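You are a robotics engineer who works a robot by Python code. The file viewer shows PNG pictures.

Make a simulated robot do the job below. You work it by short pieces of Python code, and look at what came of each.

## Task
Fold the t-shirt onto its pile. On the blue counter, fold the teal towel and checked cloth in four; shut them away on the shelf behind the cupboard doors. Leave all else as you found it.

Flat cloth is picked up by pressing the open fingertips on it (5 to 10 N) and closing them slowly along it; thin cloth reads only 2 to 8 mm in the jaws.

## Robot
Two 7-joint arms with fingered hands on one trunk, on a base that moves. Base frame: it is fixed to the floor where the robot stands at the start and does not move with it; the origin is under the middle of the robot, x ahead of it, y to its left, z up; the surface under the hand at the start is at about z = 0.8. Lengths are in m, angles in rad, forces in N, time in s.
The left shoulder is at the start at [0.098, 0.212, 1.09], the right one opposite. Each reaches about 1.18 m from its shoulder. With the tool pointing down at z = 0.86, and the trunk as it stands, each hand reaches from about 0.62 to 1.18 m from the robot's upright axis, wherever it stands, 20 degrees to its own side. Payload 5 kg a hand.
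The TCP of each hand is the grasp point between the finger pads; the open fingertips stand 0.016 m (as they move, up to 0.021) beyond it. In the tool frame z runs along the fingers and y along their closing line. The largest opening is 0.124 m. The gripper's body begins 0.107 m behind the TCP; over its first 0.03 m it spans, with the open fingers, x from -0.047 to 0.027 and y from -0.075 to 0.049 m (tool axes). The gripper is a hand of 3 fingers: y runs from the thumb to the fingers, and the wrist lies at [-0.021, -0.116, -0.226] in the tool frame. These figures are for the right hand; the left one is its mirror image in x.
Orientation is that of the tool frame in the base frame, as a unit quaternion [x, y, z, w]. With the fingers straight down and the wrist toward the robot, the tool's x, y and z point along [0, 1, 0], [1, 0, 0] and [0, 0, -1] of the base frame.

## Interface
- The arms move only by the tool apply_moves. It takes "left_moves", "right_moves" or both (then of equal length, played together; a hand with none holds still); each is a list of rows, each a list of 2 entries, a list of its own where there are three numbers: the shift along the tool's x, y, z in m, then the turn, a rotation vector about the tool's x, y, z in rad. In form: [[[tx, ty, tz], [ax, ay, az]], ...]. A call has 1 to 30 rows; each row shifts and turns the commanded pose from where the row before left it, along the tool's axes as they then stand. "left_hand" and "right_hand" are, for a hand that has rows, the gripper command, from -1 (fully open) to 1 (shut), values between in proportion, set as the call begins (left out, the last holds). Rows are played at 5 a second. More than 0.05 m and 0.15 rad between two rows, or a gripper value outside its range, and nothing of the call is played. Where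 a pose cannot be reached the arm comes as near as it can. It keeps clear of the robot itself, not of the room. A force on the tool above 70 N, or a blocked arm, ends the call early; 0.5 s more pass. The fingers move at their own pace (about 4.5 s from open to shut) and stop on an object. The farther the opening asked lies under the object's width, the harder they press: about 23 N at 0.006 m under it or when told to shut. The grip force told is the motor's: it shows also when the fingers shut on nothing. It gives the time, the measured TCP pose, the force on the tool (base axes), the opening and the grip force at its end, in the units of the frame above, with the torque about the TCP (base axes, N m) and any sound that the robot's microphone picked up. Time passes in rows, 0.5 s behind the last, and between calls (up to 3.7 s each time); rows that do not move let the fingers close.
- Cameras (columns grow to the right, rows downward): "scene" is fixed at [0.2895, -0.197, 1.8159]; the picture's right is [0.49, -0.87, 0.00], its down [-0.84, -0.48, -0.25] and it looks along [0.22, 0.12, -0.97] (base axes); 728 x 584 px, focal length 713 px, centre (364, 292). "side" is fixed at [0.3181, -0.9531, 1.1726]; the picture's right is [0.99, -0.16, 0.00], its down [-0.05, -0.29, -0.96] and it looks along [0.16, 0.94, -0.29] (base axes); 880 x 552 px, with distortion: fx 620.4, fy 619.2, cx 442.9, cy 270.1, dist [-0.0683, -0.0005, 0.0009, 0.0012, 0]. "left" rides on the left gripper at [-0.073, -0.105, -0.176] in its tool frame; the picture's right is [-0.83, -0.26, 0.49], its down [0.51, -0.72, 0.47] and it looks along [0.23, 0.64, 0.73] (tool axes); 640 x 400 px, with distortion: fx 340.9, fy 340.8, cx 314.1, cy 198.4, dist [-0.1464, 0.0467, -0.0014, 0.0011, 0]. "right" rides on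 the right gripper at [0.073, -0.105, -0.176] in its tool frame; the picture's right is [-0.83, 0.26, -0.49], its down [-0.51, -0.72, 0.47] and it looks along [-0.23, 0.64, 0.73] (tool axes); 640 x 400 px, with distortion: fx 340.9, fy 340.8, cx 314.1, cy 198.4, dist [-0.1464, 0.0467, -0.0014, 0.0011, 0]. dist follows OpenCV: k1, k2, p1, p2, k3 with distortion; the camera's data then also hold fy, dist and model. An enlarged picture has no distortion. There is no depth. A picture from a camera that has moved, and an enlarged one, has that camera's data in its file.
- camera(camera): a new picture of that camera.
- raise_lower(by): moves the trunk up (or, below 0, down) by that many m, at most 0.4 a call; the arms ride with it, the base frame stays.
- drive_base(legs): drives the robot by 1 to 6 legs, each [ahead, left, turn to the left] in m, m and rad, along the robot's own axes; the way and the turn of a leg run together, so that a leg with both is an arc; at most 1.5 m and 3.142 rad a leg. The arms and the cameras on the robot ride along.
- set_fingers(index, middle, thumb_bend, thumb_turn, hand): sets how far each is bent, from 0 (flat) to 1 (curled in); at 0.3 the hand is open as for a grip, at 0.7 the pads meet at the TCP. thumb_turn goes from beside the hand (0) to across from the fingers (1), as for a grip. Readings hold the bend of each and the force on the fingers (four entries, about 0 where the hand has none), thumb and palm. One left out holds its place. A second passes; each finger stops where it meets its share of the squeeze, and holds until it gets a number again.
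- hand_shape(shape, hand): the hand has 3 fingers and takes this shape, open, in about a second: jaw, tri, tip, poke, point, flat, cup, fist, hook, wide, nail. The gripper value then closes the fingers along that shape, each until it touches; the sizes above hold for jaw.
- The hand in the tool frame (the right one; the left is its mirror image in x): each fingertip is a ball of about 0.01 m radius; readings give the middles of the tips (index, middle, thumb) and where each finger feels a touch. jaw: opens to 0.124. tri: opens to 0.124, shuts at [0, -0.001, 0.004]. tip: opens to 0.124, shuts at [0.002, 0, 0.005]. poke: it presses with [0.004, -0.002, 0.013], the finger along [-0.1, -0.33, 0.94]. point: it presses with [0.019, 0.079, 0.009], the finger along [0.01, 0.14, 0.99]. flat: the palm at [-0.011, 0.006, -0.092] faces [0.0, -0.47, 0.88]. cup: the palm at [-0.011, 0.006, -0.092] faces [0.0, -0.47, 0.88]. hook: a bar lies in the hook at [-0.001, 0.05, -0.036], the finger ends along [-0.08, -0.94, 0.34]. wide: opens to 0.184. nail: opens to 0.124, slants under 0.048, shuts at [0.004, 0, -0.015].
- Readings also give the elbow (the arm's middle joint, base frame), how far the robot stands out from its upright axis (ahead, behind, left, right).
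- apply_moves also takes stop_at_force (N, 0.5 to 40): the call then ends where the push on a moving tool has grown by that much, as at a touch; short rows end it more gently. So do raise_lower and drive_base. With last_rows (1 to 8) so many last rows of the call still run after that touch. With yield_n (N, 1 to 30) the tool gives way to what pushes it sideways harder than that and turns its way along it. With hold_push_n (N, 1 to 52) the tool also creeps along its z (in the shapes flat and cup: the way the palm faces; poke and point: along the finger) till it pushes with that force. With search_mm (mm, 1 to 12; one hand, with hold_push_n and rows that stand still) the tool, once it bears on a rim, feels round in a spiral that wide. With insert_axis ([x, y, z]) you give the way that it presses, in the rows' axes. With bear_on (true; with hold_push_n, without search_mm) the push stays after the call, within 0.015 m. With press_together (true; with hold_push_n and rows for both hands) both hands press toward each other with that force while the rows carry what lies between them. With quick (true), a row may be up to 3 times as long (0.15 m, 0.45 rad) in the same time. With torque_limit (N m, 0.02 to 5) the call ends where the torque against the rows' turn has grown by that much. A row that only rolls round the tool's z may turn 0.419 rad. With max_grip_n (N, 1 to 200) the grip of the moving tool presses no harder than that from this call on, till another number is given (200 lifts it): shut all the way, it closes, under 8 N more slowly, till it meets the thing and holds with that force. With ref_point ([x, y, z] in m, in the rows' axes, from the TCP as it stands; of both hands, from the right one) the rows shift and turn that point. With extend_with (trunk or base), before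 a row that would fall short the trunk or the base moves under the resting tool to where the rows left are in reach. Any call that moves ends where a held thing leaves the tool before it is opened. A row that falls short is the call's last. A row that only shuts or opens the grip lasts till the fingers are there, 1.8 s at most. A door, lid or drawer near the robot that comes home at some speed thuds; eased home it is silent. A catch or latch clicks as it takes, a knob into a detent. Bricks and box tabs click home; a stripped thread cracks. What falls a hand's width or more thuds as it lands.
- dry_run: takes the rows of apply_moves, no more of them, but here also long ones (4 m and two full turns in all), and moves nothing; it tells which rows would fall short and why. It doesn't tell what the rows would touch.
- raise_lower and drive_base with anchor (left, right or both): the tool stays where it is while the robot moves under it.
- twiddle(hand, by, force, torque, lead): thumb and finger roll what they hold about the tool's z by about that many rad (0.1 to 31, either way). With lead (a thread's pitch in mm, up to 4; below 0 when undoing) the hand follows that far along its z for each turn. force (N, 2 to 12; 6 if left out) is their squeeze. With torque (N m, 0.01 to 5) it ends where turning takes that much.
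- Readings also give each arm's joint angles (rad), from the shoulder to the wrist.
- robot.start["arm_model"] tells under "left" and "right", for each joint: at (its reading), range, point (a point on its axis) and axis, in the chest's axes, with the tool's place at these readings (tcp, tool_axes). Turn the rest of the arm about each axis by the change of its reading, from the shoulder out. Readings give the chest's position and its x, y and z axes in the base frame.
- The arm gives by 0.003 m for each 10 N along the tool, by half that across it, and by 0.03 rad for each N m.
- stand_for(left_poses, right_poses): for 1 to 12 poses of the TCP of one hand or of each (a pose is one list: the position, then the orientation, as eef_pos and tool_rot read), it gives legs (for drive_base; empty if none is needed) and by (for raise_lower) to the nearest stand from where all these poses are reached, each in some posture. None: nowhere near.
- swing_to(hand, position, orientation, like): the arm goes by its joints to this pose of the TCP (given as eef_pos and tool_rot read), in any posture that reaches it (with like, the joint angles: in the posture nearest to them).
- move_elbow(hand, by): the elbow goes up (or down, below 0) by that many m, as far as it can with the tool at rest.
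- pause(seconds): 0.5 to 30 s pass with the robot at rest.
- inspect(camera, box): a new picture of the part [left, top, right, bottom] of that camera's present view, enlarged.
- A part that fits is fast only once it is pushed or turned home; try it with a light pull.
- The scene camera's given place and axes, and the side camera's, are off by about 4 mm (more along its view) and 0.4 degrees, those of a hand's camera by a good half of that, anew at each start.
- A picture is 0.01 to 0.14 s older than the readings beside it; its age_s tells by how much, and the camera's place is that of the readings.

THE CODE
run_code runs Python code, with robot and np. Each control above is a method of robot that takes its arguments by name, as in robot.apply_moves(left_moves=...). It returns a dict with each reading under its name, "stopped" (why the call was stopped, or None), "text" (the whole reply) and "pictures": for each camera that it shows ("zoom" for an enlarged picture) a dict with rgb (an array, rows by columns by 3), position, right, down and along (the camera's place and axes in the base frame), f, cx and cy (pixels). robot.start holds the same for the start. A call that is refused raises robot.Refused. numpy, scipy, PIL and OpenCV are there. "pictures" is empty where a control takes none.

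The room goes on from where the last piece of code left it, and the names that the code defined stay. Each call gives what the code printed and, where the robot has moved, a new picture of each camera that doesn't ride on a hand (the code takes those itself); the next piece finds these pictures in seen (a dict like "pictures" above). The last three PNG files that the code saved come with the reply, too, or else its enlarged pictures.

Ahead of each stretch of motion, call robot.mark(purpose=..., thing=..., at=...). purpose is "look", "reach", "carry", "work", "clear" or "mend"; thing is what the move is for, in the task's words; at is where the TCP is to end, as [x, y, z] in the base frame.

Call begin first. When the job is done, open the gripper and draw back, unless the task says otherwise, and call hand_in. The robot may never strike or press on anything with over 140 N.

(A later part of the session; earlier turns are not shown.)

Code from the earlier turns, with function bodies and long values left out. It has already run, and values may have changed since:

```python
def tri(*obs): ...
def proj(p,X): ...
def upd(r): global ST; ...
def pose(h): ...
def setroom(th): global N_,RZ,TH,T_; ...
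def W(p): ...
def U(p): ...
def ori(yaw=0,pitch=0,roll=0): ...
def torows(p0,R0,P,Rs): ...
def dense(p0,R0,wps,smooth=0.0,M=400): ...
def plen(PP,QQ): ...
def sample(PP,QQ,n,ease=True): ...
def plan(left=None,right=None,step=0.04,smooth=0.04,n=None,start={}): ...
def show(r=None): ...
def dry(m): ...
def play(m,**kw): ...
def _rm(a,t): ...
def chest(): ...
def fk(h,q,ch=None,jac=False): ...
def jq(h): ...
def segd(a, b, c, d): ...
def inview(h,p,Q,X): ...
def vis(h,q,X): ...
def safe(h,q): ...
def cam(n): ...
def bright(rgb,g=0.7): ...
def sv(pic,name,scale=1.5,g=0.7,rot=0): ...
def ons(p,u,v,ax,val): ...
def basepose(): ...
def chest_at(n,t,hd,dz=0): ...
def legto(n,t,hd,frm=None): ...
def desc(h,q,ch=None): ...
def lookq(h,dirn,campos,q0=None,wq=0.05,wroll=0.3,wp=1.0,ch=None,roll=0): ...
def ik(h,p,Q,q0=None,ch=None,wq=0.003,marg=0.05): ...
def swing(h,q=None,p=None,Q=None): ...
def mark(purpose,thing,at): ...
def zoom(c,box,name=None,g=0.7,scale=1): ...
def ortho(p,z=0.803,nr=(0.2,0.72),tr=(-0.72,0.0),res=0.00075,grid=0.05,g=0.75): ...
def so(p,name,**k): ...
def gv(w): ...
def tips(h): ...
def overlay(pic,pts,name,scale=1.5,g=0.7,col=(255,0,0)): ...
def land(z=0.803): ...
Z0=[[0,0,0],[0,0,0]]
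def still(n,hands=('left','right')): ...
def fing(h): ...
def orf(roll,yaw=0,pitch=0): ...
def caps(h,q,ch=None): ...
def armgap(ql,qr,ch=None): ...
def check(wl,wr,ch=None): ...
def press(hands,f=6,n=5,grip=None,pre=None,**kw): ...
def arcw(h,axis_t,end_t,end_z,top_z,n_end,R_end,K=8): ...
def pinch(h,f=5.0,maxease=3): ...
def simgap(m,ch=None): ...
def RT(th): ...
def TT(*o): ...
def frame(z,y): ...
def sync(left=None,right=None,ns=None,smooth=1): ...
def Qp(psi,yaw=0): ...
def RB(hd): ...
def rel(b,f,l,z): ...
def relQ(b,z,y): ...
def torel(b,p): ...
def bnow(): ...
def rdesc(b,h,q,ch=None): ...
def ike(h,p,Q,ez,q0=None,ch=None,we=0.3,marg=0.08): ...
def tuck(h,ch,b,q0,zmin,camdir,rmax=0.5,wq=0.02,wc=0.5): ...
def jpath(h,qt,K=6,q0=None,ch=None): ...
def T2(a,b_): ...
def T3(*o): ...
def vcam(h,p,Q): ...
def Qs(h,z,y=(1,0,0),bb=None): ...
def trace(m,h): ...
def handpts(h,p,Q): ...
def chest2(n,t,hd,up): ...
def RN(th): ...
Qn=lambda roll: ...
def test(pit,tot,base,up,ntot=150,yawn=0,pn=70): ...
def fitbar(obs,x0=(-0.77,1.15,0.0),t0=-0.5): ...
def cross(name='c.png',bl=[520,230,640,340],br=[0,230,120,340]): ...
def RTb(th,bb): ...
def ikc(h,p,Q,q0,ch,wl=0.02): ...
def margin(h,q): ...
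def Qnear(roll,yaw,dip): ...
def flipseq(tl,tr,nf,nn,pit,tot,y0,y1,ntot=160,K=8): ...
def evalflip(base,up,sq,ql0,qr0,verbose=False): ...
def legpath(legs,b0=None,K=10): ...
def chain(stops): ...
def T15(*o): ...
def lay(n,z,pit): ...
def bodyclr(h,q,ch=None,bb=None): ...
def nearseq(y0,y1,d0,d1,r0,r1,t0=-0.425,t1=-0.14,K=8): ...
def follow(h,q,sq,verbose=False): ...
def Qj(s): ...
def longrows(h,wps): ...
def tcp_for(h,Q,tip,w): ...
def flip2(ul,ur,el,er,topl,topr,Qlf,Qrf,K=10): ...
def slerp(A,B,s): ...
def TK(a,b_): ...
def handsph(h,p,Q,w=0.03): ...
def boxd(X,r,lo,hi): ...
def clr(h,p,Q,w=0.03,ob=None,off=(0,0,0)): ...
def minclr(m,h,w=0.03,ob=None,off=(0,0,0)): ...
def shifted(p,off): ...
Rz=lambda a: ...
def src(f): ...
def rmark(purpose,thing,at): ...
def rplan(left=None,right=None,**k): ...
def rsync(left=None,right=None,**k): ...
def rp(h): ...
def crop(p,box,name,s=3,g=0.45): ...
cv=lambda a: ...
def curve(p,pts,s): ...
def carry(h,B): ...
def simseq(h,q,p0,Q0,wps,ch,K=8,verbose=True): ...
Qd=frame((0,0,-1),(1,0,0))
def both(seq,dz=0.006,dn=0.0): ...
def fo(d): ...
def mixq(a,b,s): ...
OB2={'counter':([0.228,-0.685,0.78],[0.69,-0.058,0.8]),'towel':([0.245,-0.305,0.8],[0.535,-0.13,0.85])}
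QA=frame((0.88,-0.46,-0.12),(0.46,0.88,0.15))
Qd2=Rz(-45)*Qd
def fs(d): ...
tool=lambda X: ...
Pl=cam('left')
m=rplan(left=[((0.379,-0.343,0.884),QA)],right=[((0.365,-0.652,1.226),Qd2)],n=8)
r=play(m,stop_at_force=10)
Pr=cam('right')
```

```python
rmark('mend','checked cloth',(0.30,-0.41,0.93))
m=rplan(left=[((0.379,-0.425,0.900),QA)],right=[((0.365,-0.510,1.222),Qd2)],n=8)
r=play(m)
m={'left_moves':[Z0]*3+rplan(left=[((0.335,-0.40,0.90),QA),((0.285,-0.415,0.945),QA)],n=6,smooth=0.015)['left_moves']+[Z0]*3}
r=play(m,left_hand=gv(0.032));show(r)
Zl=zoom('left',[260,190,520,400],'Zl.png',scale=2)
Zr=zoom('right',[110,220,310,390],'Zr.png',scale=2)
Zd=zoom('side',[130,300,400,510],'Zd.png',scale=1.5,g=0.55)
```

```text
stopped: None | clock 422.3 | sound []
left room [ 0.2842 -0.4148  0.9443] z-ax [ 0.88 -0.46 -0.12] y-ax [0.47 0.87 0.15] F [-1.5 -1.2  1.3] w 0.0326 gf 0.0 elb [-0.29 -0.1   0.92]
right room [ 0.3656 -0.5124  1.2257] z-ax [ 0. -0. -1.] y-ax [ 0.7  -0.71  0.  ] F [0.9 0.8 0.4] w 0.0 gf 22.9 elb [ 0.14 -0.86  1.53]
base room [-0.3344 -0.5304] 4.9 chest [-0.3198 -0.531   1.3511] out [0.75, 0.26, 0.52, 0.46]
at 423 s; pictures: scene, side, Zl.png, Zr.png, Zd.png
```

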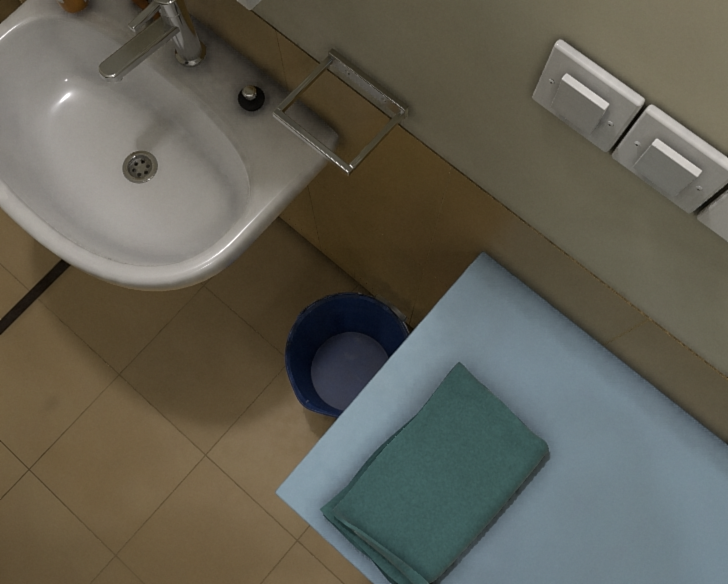

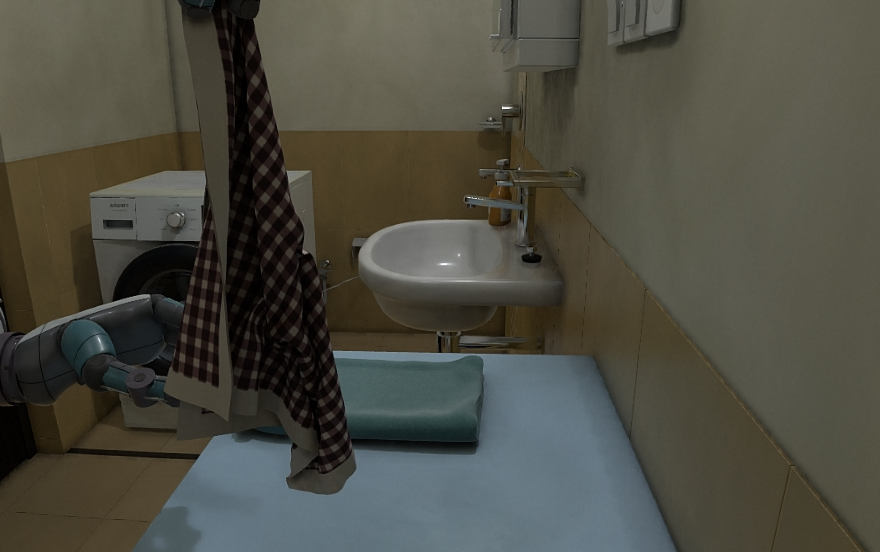

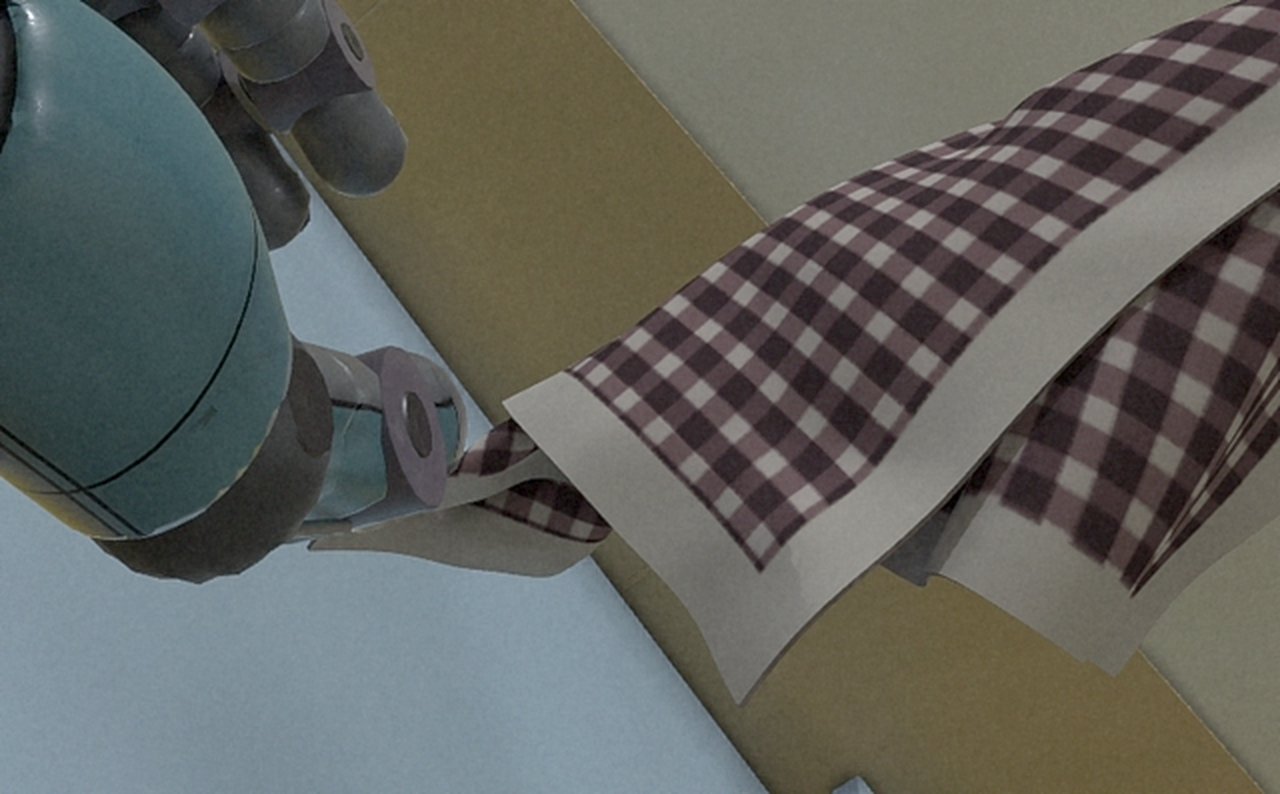

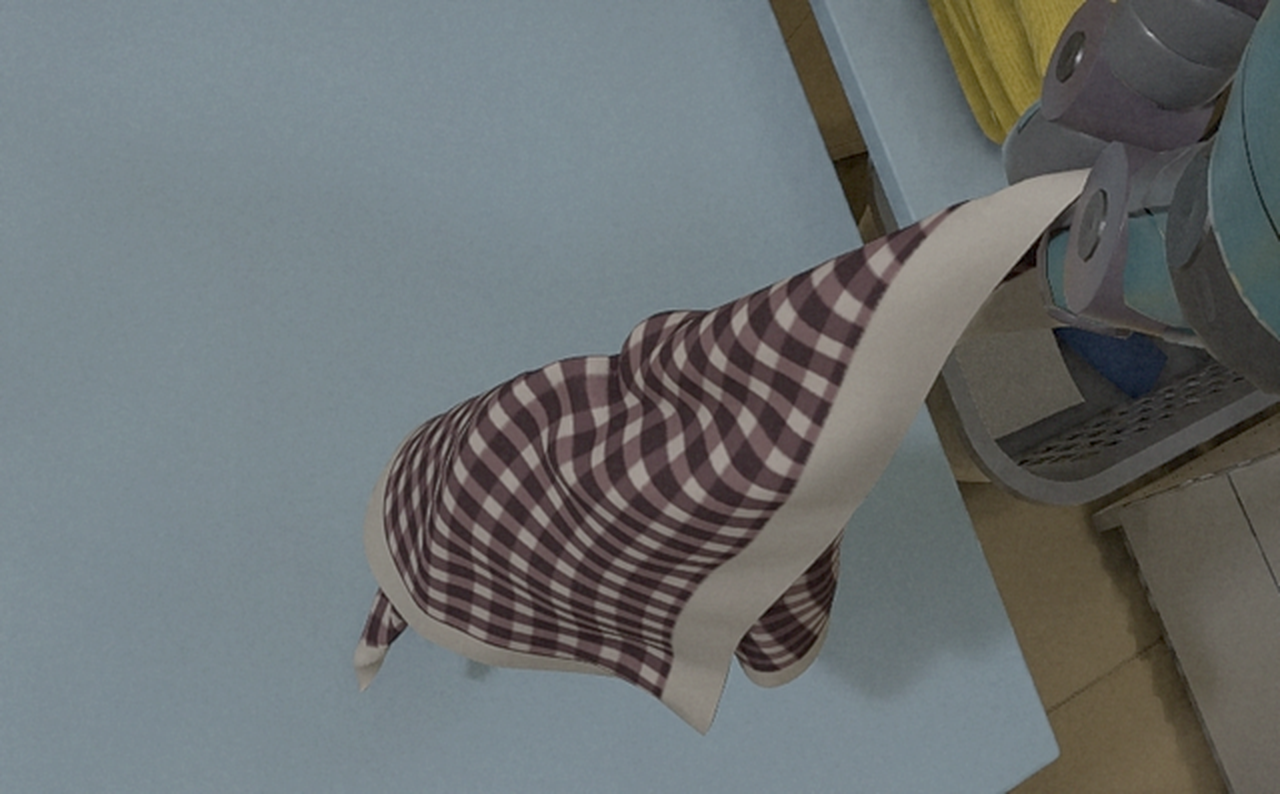

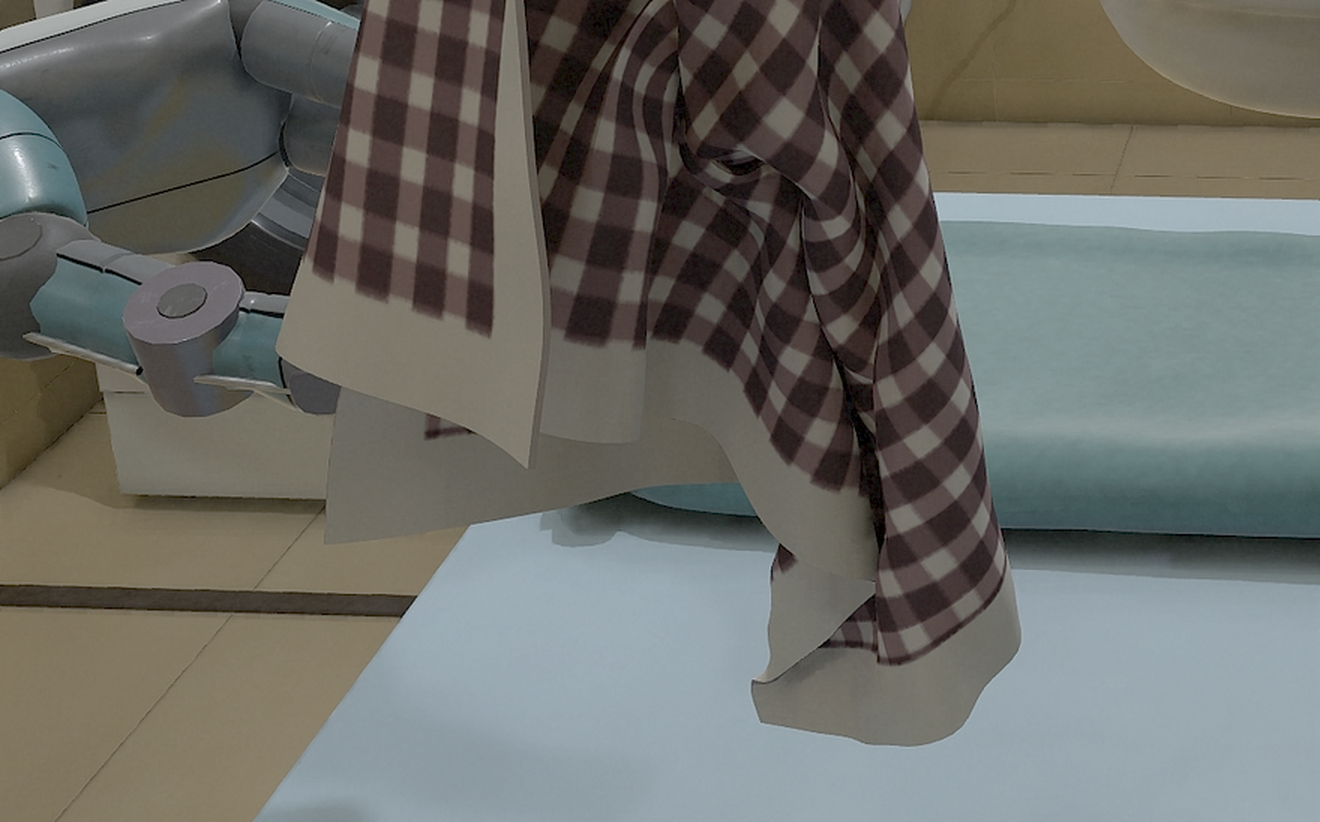

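```python
Za=zoom('side',[265,400,385,505],'Za.png',scale=1.5,g=0.45)
Zb=zoom('left',[305,285,420,360],'Zb.png',scale=2,g=0.5)
Zc=zoom('side',[225,230,365,400],'Zc.png',scale=1.5,g=0.4)
```

```text
at 423 s; pictures: Za.png, Zb.png, Zc.png
```

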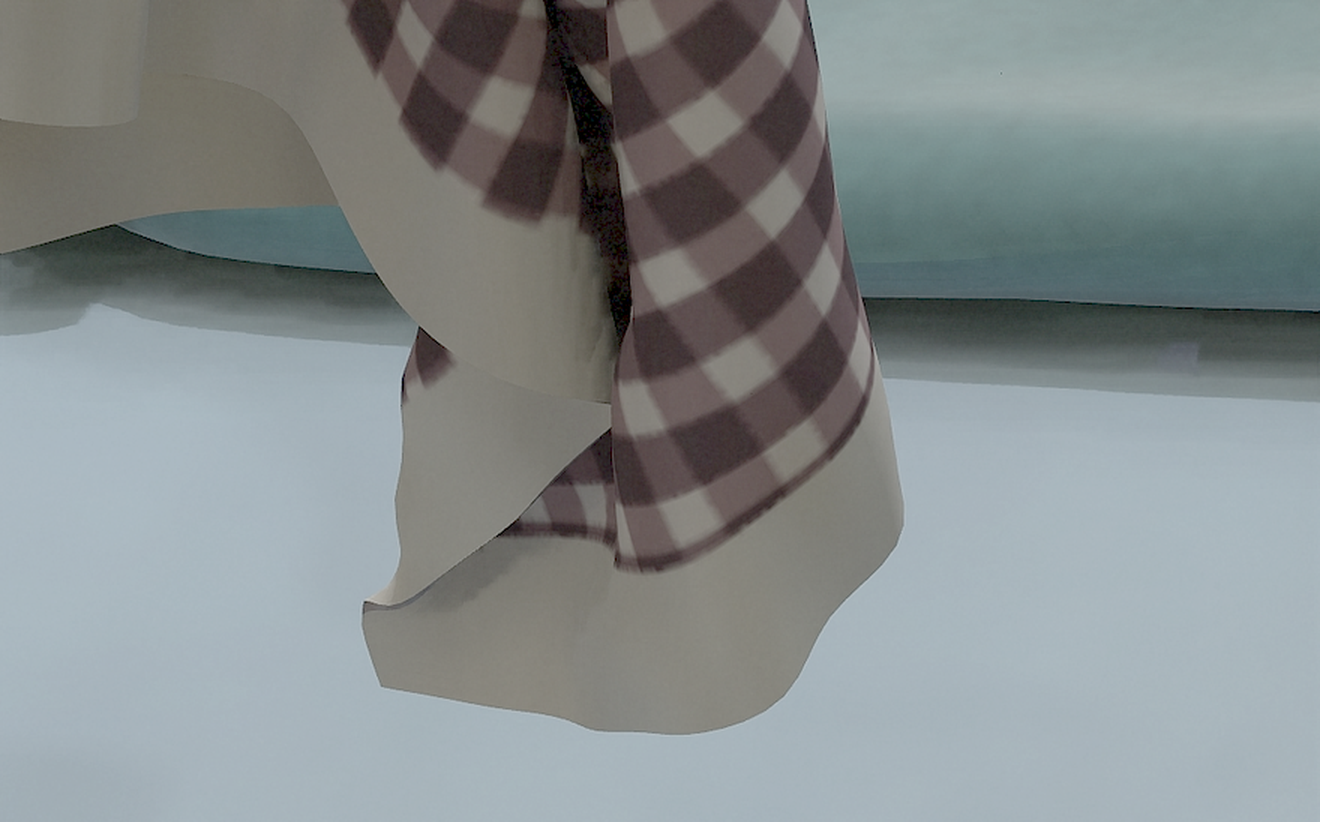

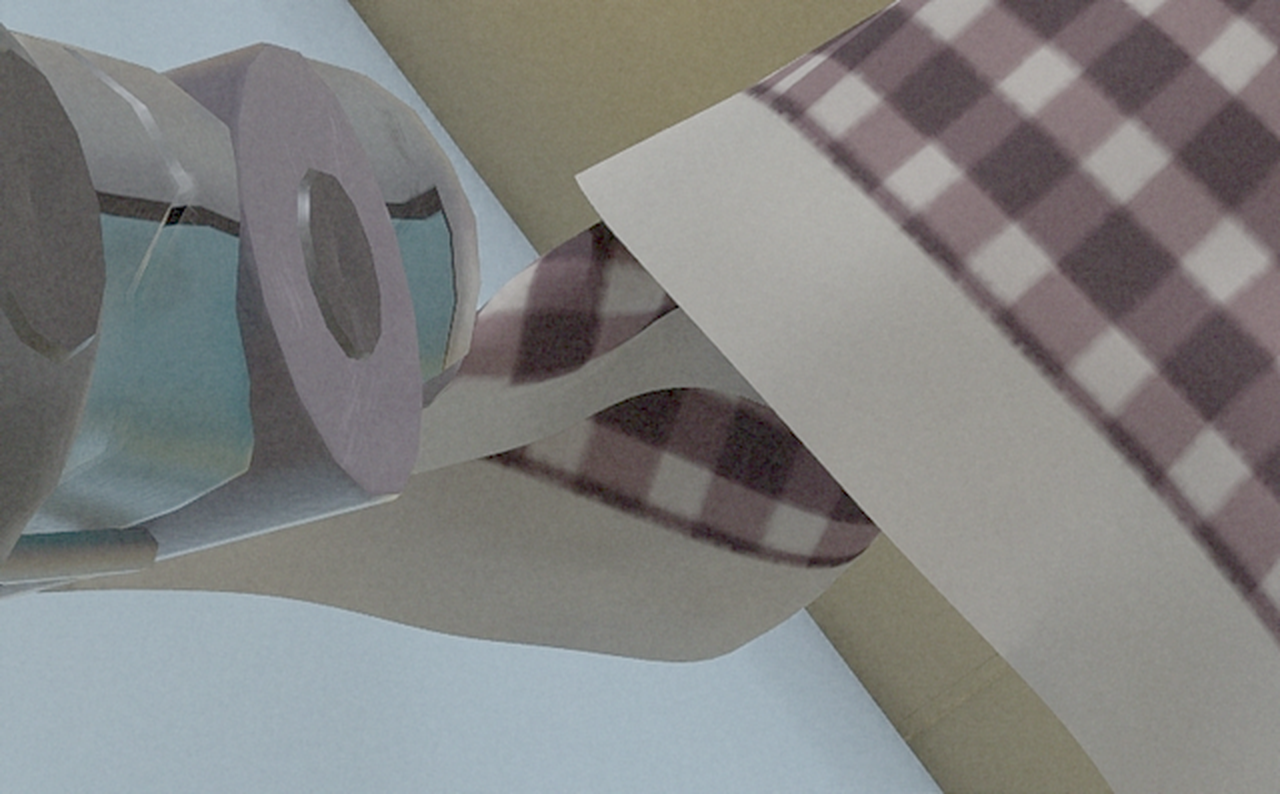

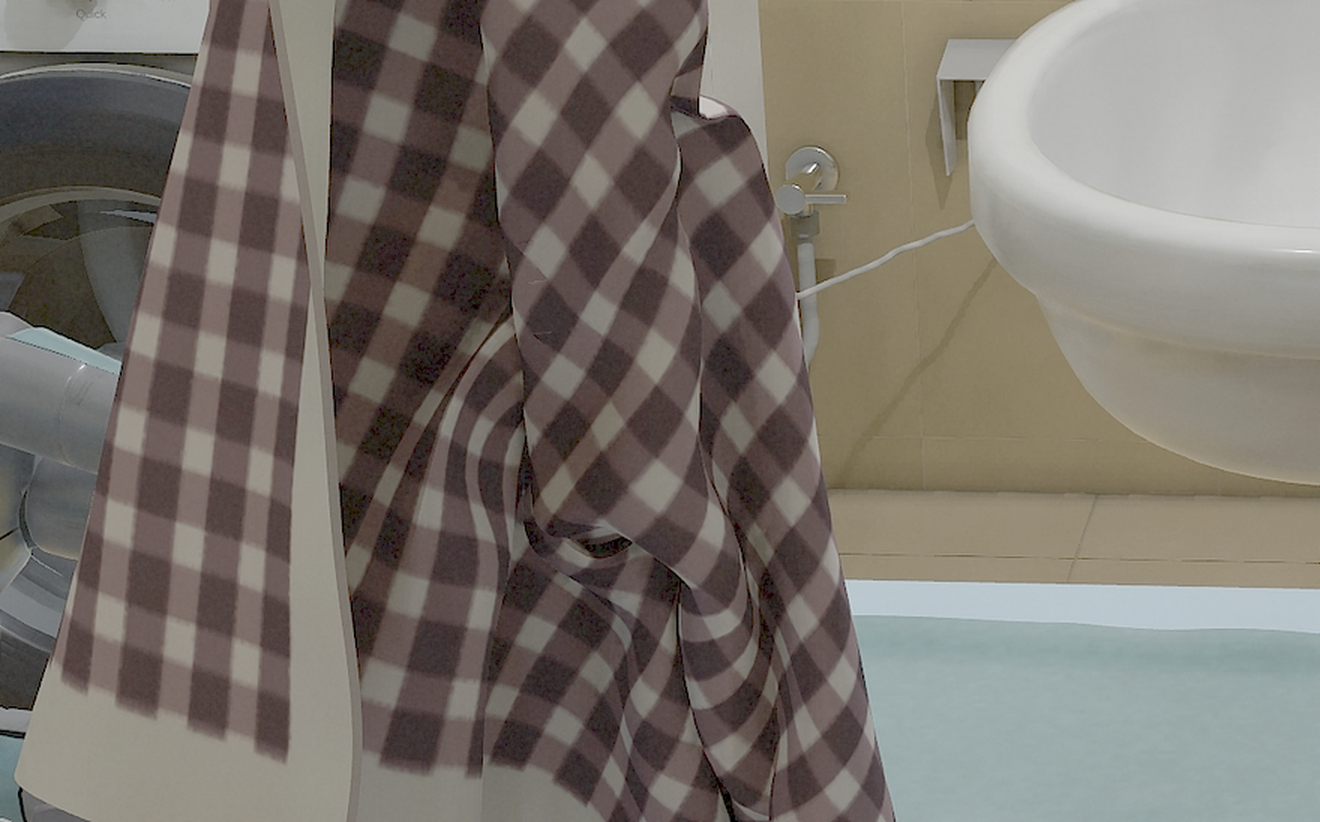

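```python
Zds=shifted(Zd,np.array([0.001,0.0044,-0.002]))
Lc=TT((Zl,739/2,705/2),(Zds,325/1.5,544/1.5));Li=TT((Zl,762/2,572/2),(Zds,425/1.5,439/1.5));print('L',Lc,Li)
Zrs=shifted(Zr,np.array([0.003,-0.008,0.003]))
print('L by right',TT((Zl,739/2,705/2),(Zrs,705/2,736/2)),TT((Zl,762/2,572/2),(Zrs,661/2,697/2)))
print('edge pt',TT((Zl,502/2,403/2),(Zrs,366/2,520/2)))
for a,b_ in(((768,523),(668,662)),((737,495),(633,665)),((702,469),(590,650)),((672,437),(548,640)),((642,402),(505,630))): print(TT((Zl,a[0]/2,a[1]/2),(Zrs,b_[0]/2,b_[1]/2)))
print('bottom edge',[ons(Zds,u/1.5,v/1.5,1,t).round(3) for u,v,t in[(325,544,-0.495),(470,523,-0.48),(620,492,-0.47)]])
print('S',TT((Zl,1115/2,677/2),(Zds,280/1.5,357/1.5)), [ons(Zds,530/1.5,467/1.5,1,t).round(3) for t in(-0.52,-0.55,-0.58)])
```

```text
L (array([ 0.3126, -0.5177,  0.9448]), [0.0013, 0.0013]) (array([ 0.3272, -0.5064,  0.9596]), [0.0018, 0.0018])
L by right (array([ 0.3077, -0.515 ,  0.9475]), [0.0, 0.0]) (array([ 0.3228, -0.5036,  0.9621]), [0.0003, 0.0003])
edge pt (array([ 0.4   , -0.4541,  0.9155]), [0.001, 0.001])
(array([ 0.3309, -0.5029,  0.968 ]), [0.0032, 0.0032])
(array([ 0.3339, -0.4956,  0.9658]), [0.0025, 0.0025])
(array([ 0.3419, -0.4884,  0.9615]), [0.0015, 0.0015])
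(array([ 0.3486, -0.4805,  0.959 ]), [0.0009, 0.0009])
(array([ 0.3555, -0.4718,  0.957 ]), [0.0007, 0.0007])
bottom edge [array([ 0.299, -0.495,  0.929]), array([ 0.32 , -0.48 ,  0.924]), array([ 0.345, -0.47 ,  0.925])]
S (array([ 0.3273, -0.5509,  0.9983]), [0.0006, 0.0006]) [array([ 0.35 , -0.52 ,  0.961]), array([ 0.363, -0.55 ,  0.979]), array([ 0.376, -0.58 ,  0.997])]
at 423 s; pictures: none, as the robot has not moved
```

```python
ya=np.radians(24);QB=frame((np.cos(ya),np.sin(ya),-0.1),(-np.sin(ya),np.cos(ya),0.15))
m=rplan(left=[((0.262,-0.465,0.955),mixq(QA,QB,0.5)),((0.275,-0.528,0.966),QB)],step=0.04,smooth=0.02)
print(len(m['left_moves']),minclr(m,'left',0.03,OB2),simgap(m))
m2=rplan(left=[((0.262,-0.465,0.955),mixq(QA,QB,0.5)),((0.275,-0.528,0.966),QB),((0.325,-0.503,0.962),QB)],step=0.04,smooth=0.01)
r=robot.dry_run(**m2);print(r['text'])
for ez in(0.9,1.0,1.1):
    q,e=ike('left',W(np.array([0.325,-0.503,0.962])),QB,ez);print(round(e,3),end='');desc('left',q)
print(jq('left'))
```

```text
10 {'counter': 0.122, 'towel': 0.09} ((np.float64(0.215), 'fing', 'fing'), 9, {'left': array([ 0.3987, -0.2022, -0.7998,  1.5395,  1.482 ,  1.7723, -0.3999]), 'right': array([ 2.262,  0.412, -1.89 ,  1.789,  1.4  , -1.731,  2.162])})
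every row is in reach
left fingertips at the last pose, as now bent (base frame): [[0.22, -0.533, 0.974], [0.216, -0.53, 0.951], [0.228, -0.583, 0.958]]
0.0 q [ 0.52 -0.14 -0.81  1.47  1.62  1.8  -0.37] tcp [ 0.32 -0.5   0.96] cam [ 0.22 -0.68  1.04] along [ 0.38  0.9  -0.2 ] right [ 0.67 -0.12  0.73] elb [-0.16 -0.4   0.9 ] wr [ 0.16 -0.7   0.95]
0.001 q [ 0.37 -0.32 -0.58  1.47  1.36  1.55 -0.35] tcp [ 0.33 -0.5   0.96] cam [ 0.22 -0.68  1.04] along [ 0.38  0.9  -0.21] right [ 0.67 -0.12  0.73] elb [-0.22 -0.48  0.91] wr [ 0.16 -0.7   0.95]
0.002 q [ 0.61 -0.07 -0.95  1.47  1.75  1.93 -0.36] tcp [ 0.33 -0.5   0.96] cam [ 0.22 -0.68  1.04] along [ 0.38  0.9  -0.2 ] right [ 0.67 -0.12  0.73] elb [-0.13 -0.36  0.91] wr [ 0.16 -0.7   0.95]
[ 0.311  0.517 -0.789  2.028  2.056  0.963 -0.326]
at 423 s; pictures: scene, side
```

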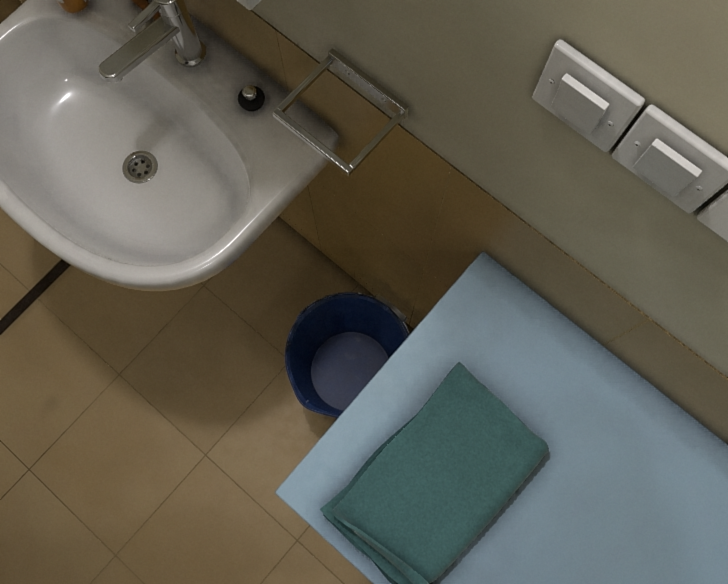

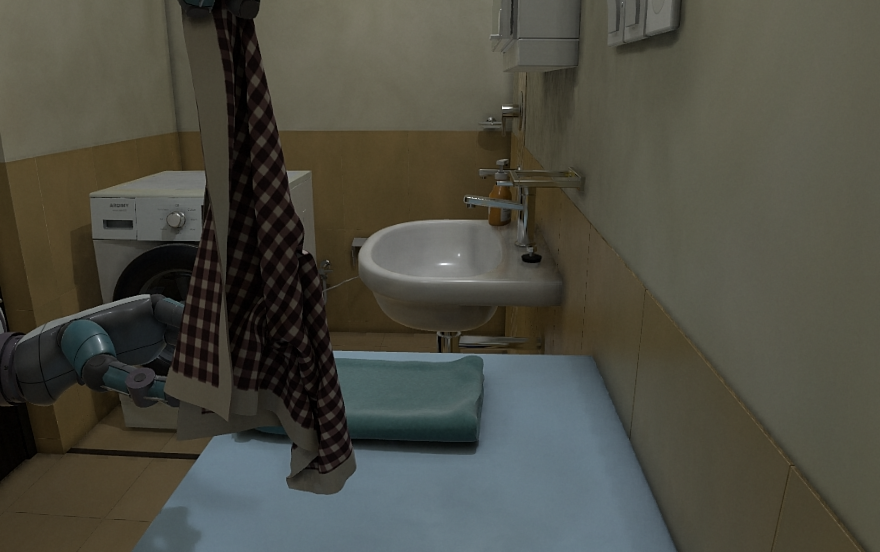

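```python
rmark('reach','checked cloth',(0.324,-0.504,0.964))
m=rplan(left=[((0.258,-0.465,0.955),mixq(QA,QB,0.55)),((0.272,-0.527,0.966),QB),((0.324,-0.504,0.964),QB)],step=0.03,smooth=0.012)
for p_,Q_ in trace(m,'left'): print(U(p_+Q_.apply([0,-0.026,0.004])).round(3),U(p_+Q_.apply([-0.009,0.026,0.005])).round(3))
r=play(m);show(r)
Zl=zoom('left',[260,190,460,380],'Zl.png',scale=2)
Zr=zoom('right',[110,260,310,400],'Zr.png',scale=2)
```

```text
[ 0.274 -0.443  0.941] [ 0.298 -0.399  0.957]
[ 0.272 -0.451  0.942] [ 0.293 -0.405  0.959]
[ 0.27  -0.46   0.944] [ 0.287 -0.413  0.961]
[ 0.268 -0.469  0.946] [ 0.281 -0.42   0.962]
[ 0.266 -0.477  0.948] [ 0.274 -0.428  0.964]
[ 0.263 -0.486  0.95 ] [ 0.268 -0.436  0.966]
[ 0.264 -0.495  0.952] [ 0.264 -0.445  0.968]
[ 0.269 -0.508  0.954] [ 0.265 -0.458  0.97 ]
[ 0.274 -0.52   0.956] [ 0.266 -0.47   0.973]
[ 0.279 -0.532  0.958] [ 0.267 -0.483  0.975]
[ 0.283 -0.543  0.961] [ 0.267 -0.496  0.977]
[ 0.305 -0.541  0.961] [ 0.287 -0.494  0.977]
[ 0.326 -0.531  0.96 ] [ 0.308 -0.484  0.977]
[ 0.338 -0.526  0.96 ] [ 0.32  -0.479  0.976]
stopped: None | clock 426.2 | sound []
left room [ 0.3237 -0.5047  0.965 ] z-ax [ 0.91  0.4  -0.1 ] y-ax [-0.39  0.91  0.14] F [-0.3 -3.4  4.8] w 0.0326 gf 0.0 elb [-0.11 -0.35  0.92]
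right room [ 0.3655 -0.5125  1.2258] z-ax [ 0.  0. -1.] y-ax [ 0.7  -0.71  0.  ] F [0.7 0.5 0.3] w 0.0 gf 22.9 elb [ 0.14 -0.86  1.53]
base room [-0.3344 -0.5305] 4.9 chest [-0.3201 -0.5312  1.3514] out [0.75, 0.26, 0.29, 0.46]
at 427 s; pictures: scene, side, Zl.png, Zr.png
```

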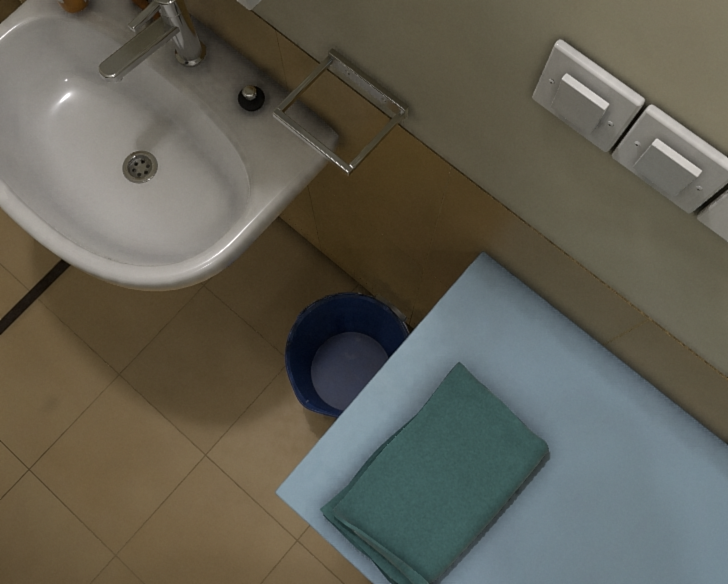

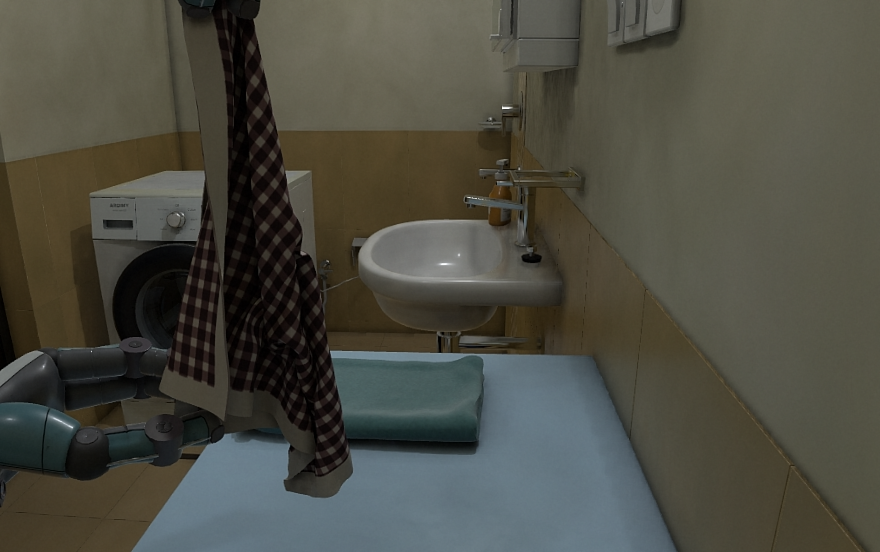

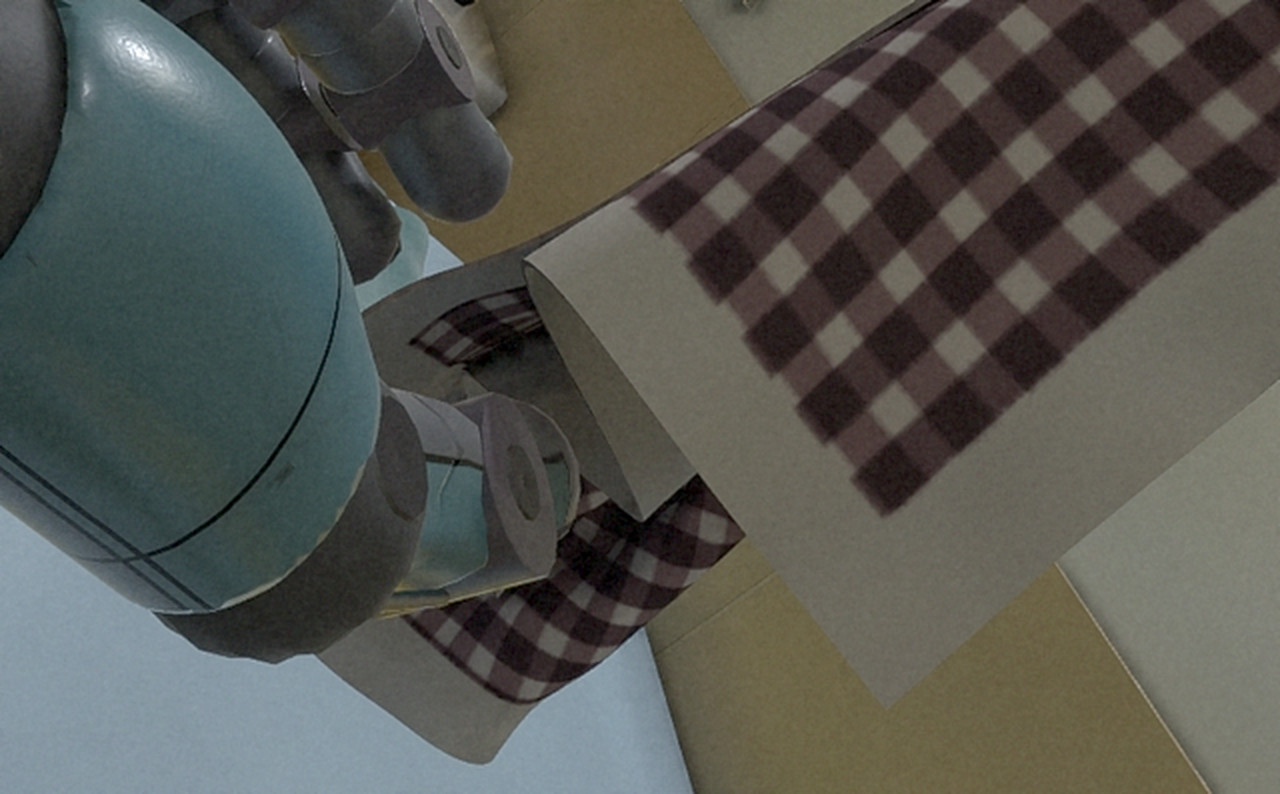

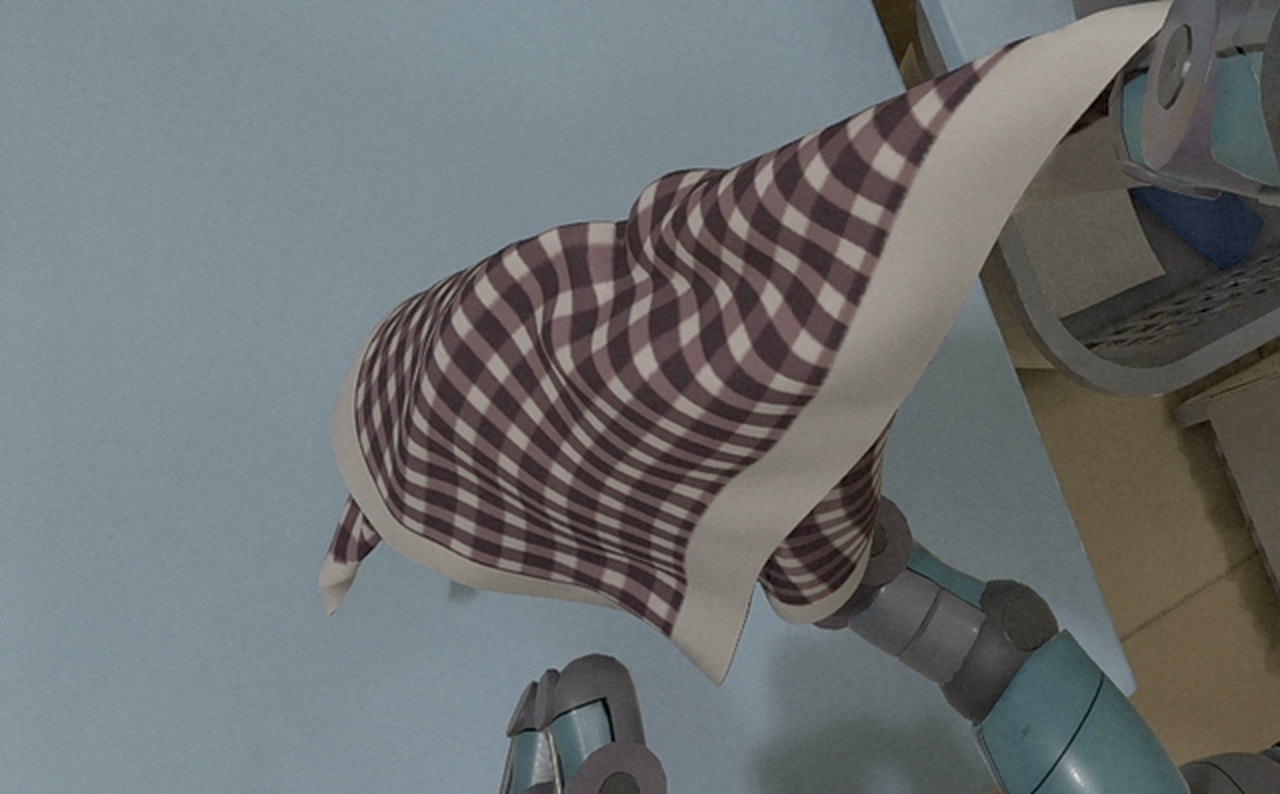

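```python
p_,Q_=pose('left')
X,e=TT((Zl,410/2,343/2),(shifted(Zr,np.array([0.003,-0.008,0.003])),670/2,637/2));print(X,e,Q_.inv().apply(W(X)-p_))
print(proj(shifted(Zr,np.array([0.003,-0.008,0.003])),tips('left'))[0]*2)
d=Q_.inv().apply(W(X)-p_)
assert abs(d[0])<0.012 and -0.008<d[2]<0.012
dz=float(np.clip(d[2]-0.002,0,0.008))
r=play({'left_moves':[[[0,0,dz/2],[0,0,0]]]*2+[Z0]*5},left_hand=1);show(r);fing('left')
Zl=zoom('left',[260,190,460,380],'Zl.png',scale=2)
Zr=zoom('right',[110,260,310,400],'Zr.png',scale=2)
```

```text
[ 0.3218 -0.505   0.9594] [0.0025, 0.0025] [ 0.0057 -0.0004 -0.0013]
[[583.7131 685.1729]
 [553.4382 717.0646]
 [747.7149 507.3269]]
stopped: None | clock 429.4 | sound []
left room [ 0.324  -0.5042  0.9646] z-ax [ 0.91  0.4  -0.1 ] y-ax [-0.38  0.91  0.14] F [-0.3 -3.4  5.2] w 0.0 gf 23.3 elb [-0.11 -0.35  0.92]
right room [ 0.3654 -0.5123  1.2258] z-ax [ 0.  0. -1.] y-ax [ 0.7  -0.71  0.  ] F [0.6 0.8 0.3] w 0.0 gf 22.6 elb [ 0.14 -0.86  1.53]
base room [-0.3344 -0.5304] 4.9 chest [-0.3201 -0.5311  1.3513] out [0.75, 0.26, 0.29, 0.46]
left tips [[-0.008, 0.0065, 0.0055], [0.0165, 0.003, 0.0052], [0.001, -0.0085, 0.0033]] ff [0.0, 0.1, 0.0, 0.0, 0.0, 0.0] bend [0.69, 0.71, 0.7, 1.0]
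at 430 s; pictures: scene, side, Zl.png, Zr.png
```

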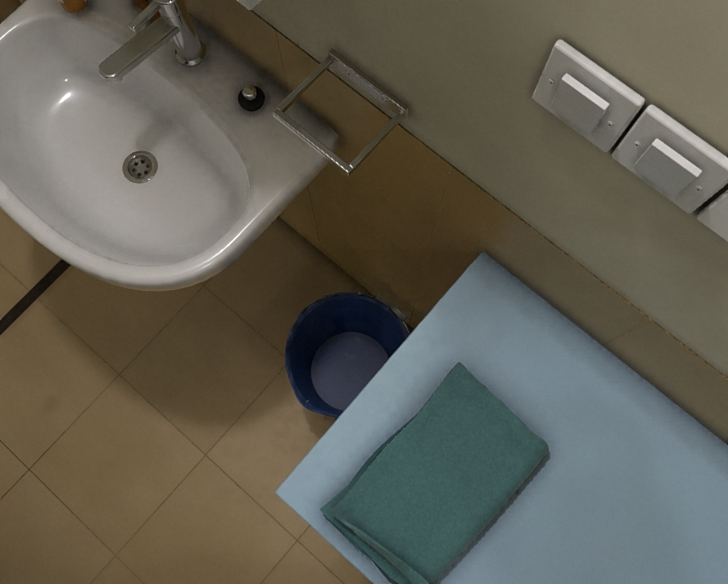

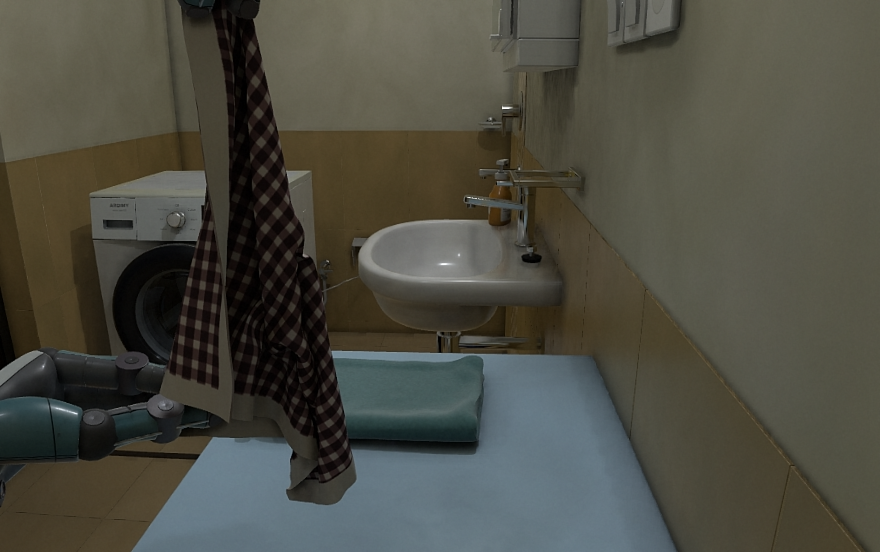

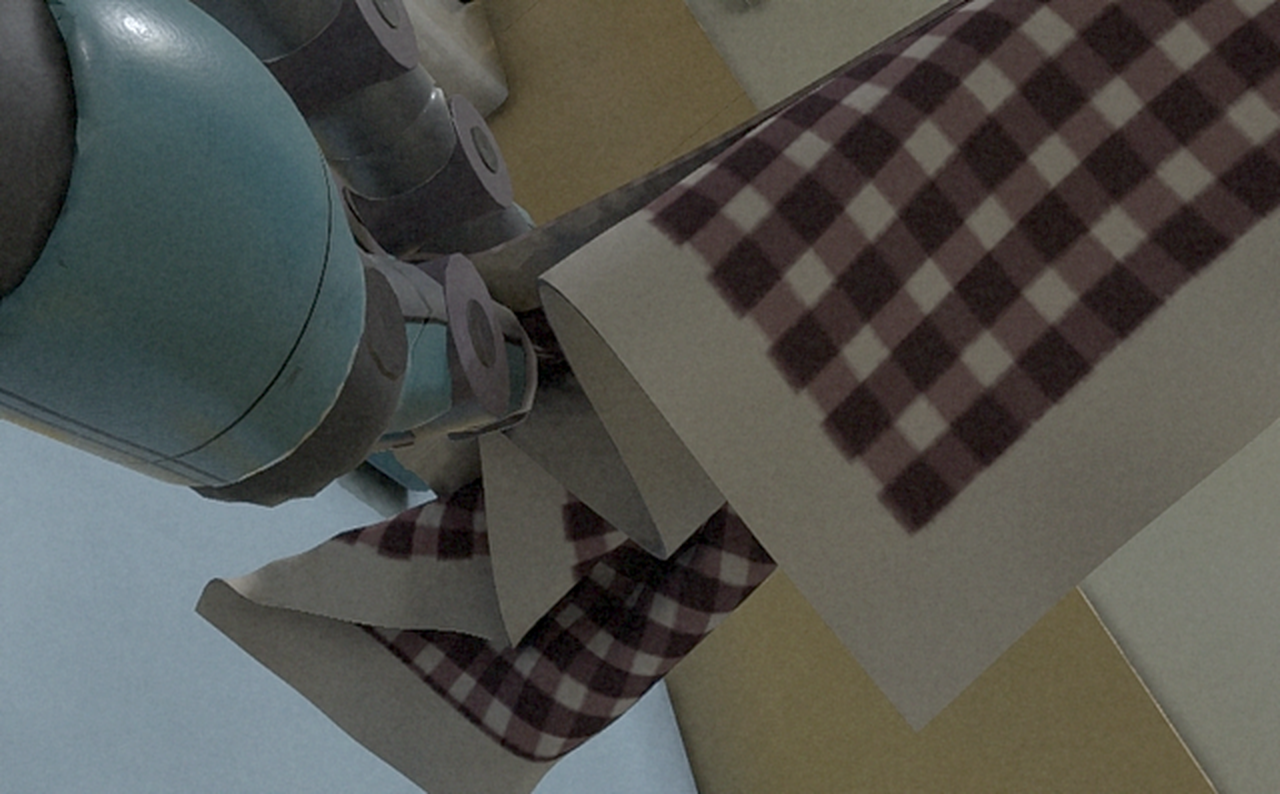

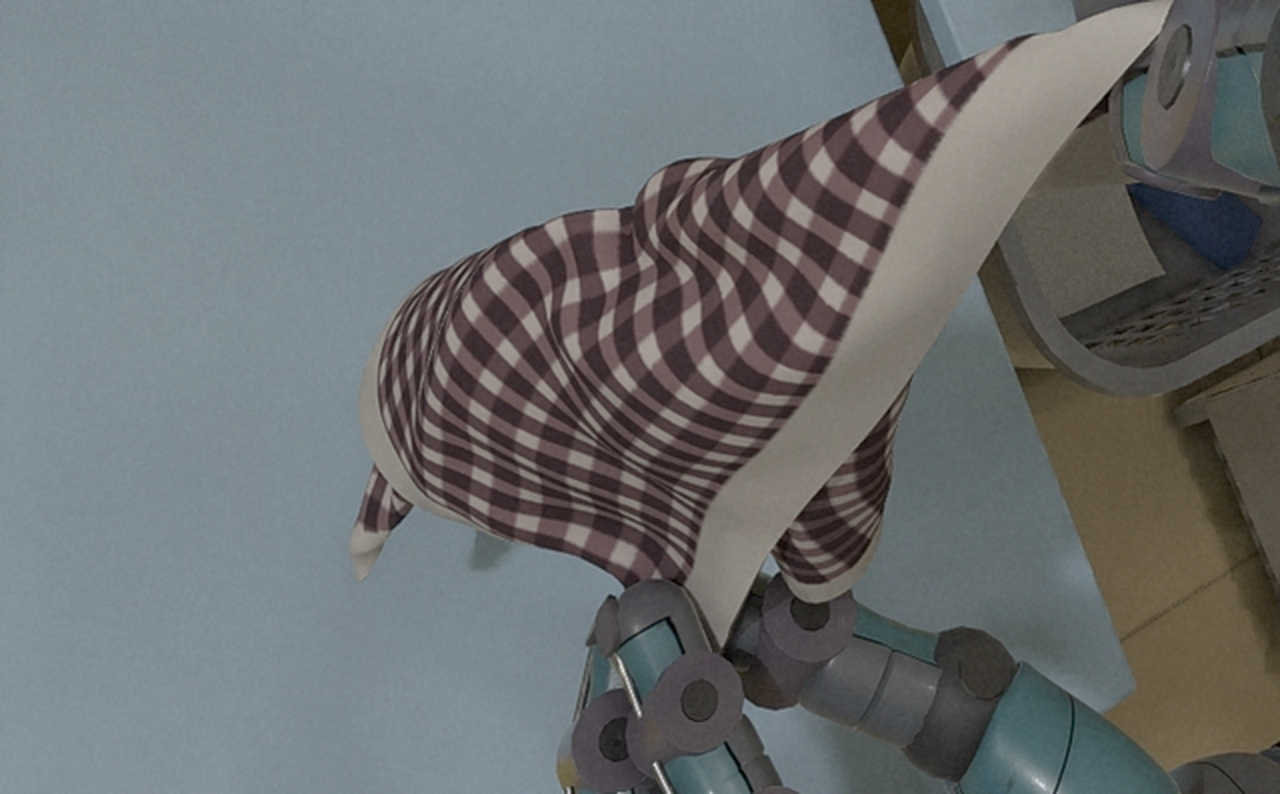

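```python
Lw=[((0.325,-0.44,0.99),mixq(QB,Qd,0.3)),((0.33,-0.37,1.07),mixq(QB,Qd,0.7)),((0.34,-0.355,1.11),Qd)]
Rw=[((0.36,-0.56,1.20),mixq(Qd2,Qd,0.5)),((0.35,-0.605,1.15),Qd),((0.34,-0.625,1.116),Qd)]
m=rsync(left=Lw,right=Rw,ns=[6,7,5],smooth=2)
tl_,tr_=trace(m,'left'),trace(m,'right')
print([round(float(np.linalg.norm(a[0]-b_[0])),3) for a,b_ in zip(tl_,tr_)],simgap(m));print(max(np.linalg.norm(a) for t,a in m['left_moves']))
print(robot.dry_run(**m)['text'])
```

```text
[0.257, 0.251, 0.247, 0.245, 0.243, 0.241, 0.237, 0.233, 0.231, 0.232, 0.235, 0.24, 0.246, 0.251, 0.254, 0.259, 0.264, 0.27] ((np.float64(0.009), 'cam', 'cam'), 17, {'left': array([ 0.8004, -0.1133, -0.2519,  2.0503,  2.8123,  1.952 , -2.952 ]), 'right': array([ 2.1795,  0.8478, -2.0101,  2.1163,  1.0185, -1.1949,  1.5073])})
0.13268942620969446
left hand would fall short: row 16, 17, 18 (row 16: joint 5, 7 at its end (1 is at the shoulder); short by 0.007 m and 0.105 rad; another posture of the arm reaches the last pose; with extend_with the robot looks for a place from which the rows are in reach)
left fingertips at the last pose, as now bent (base frame): [[0.268, -0.425, 1.104], [0.269, -0.401, 1.105], [0.255, -0.413, 1.106]]
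right fingertips at the last pose, as now bent (base frame): [[0.216, -0.671, 1.11], [0.21, -0.696, 1.111], [0.202, -0.681, 1.112]]
at 430 s; pictures: scene, side
```

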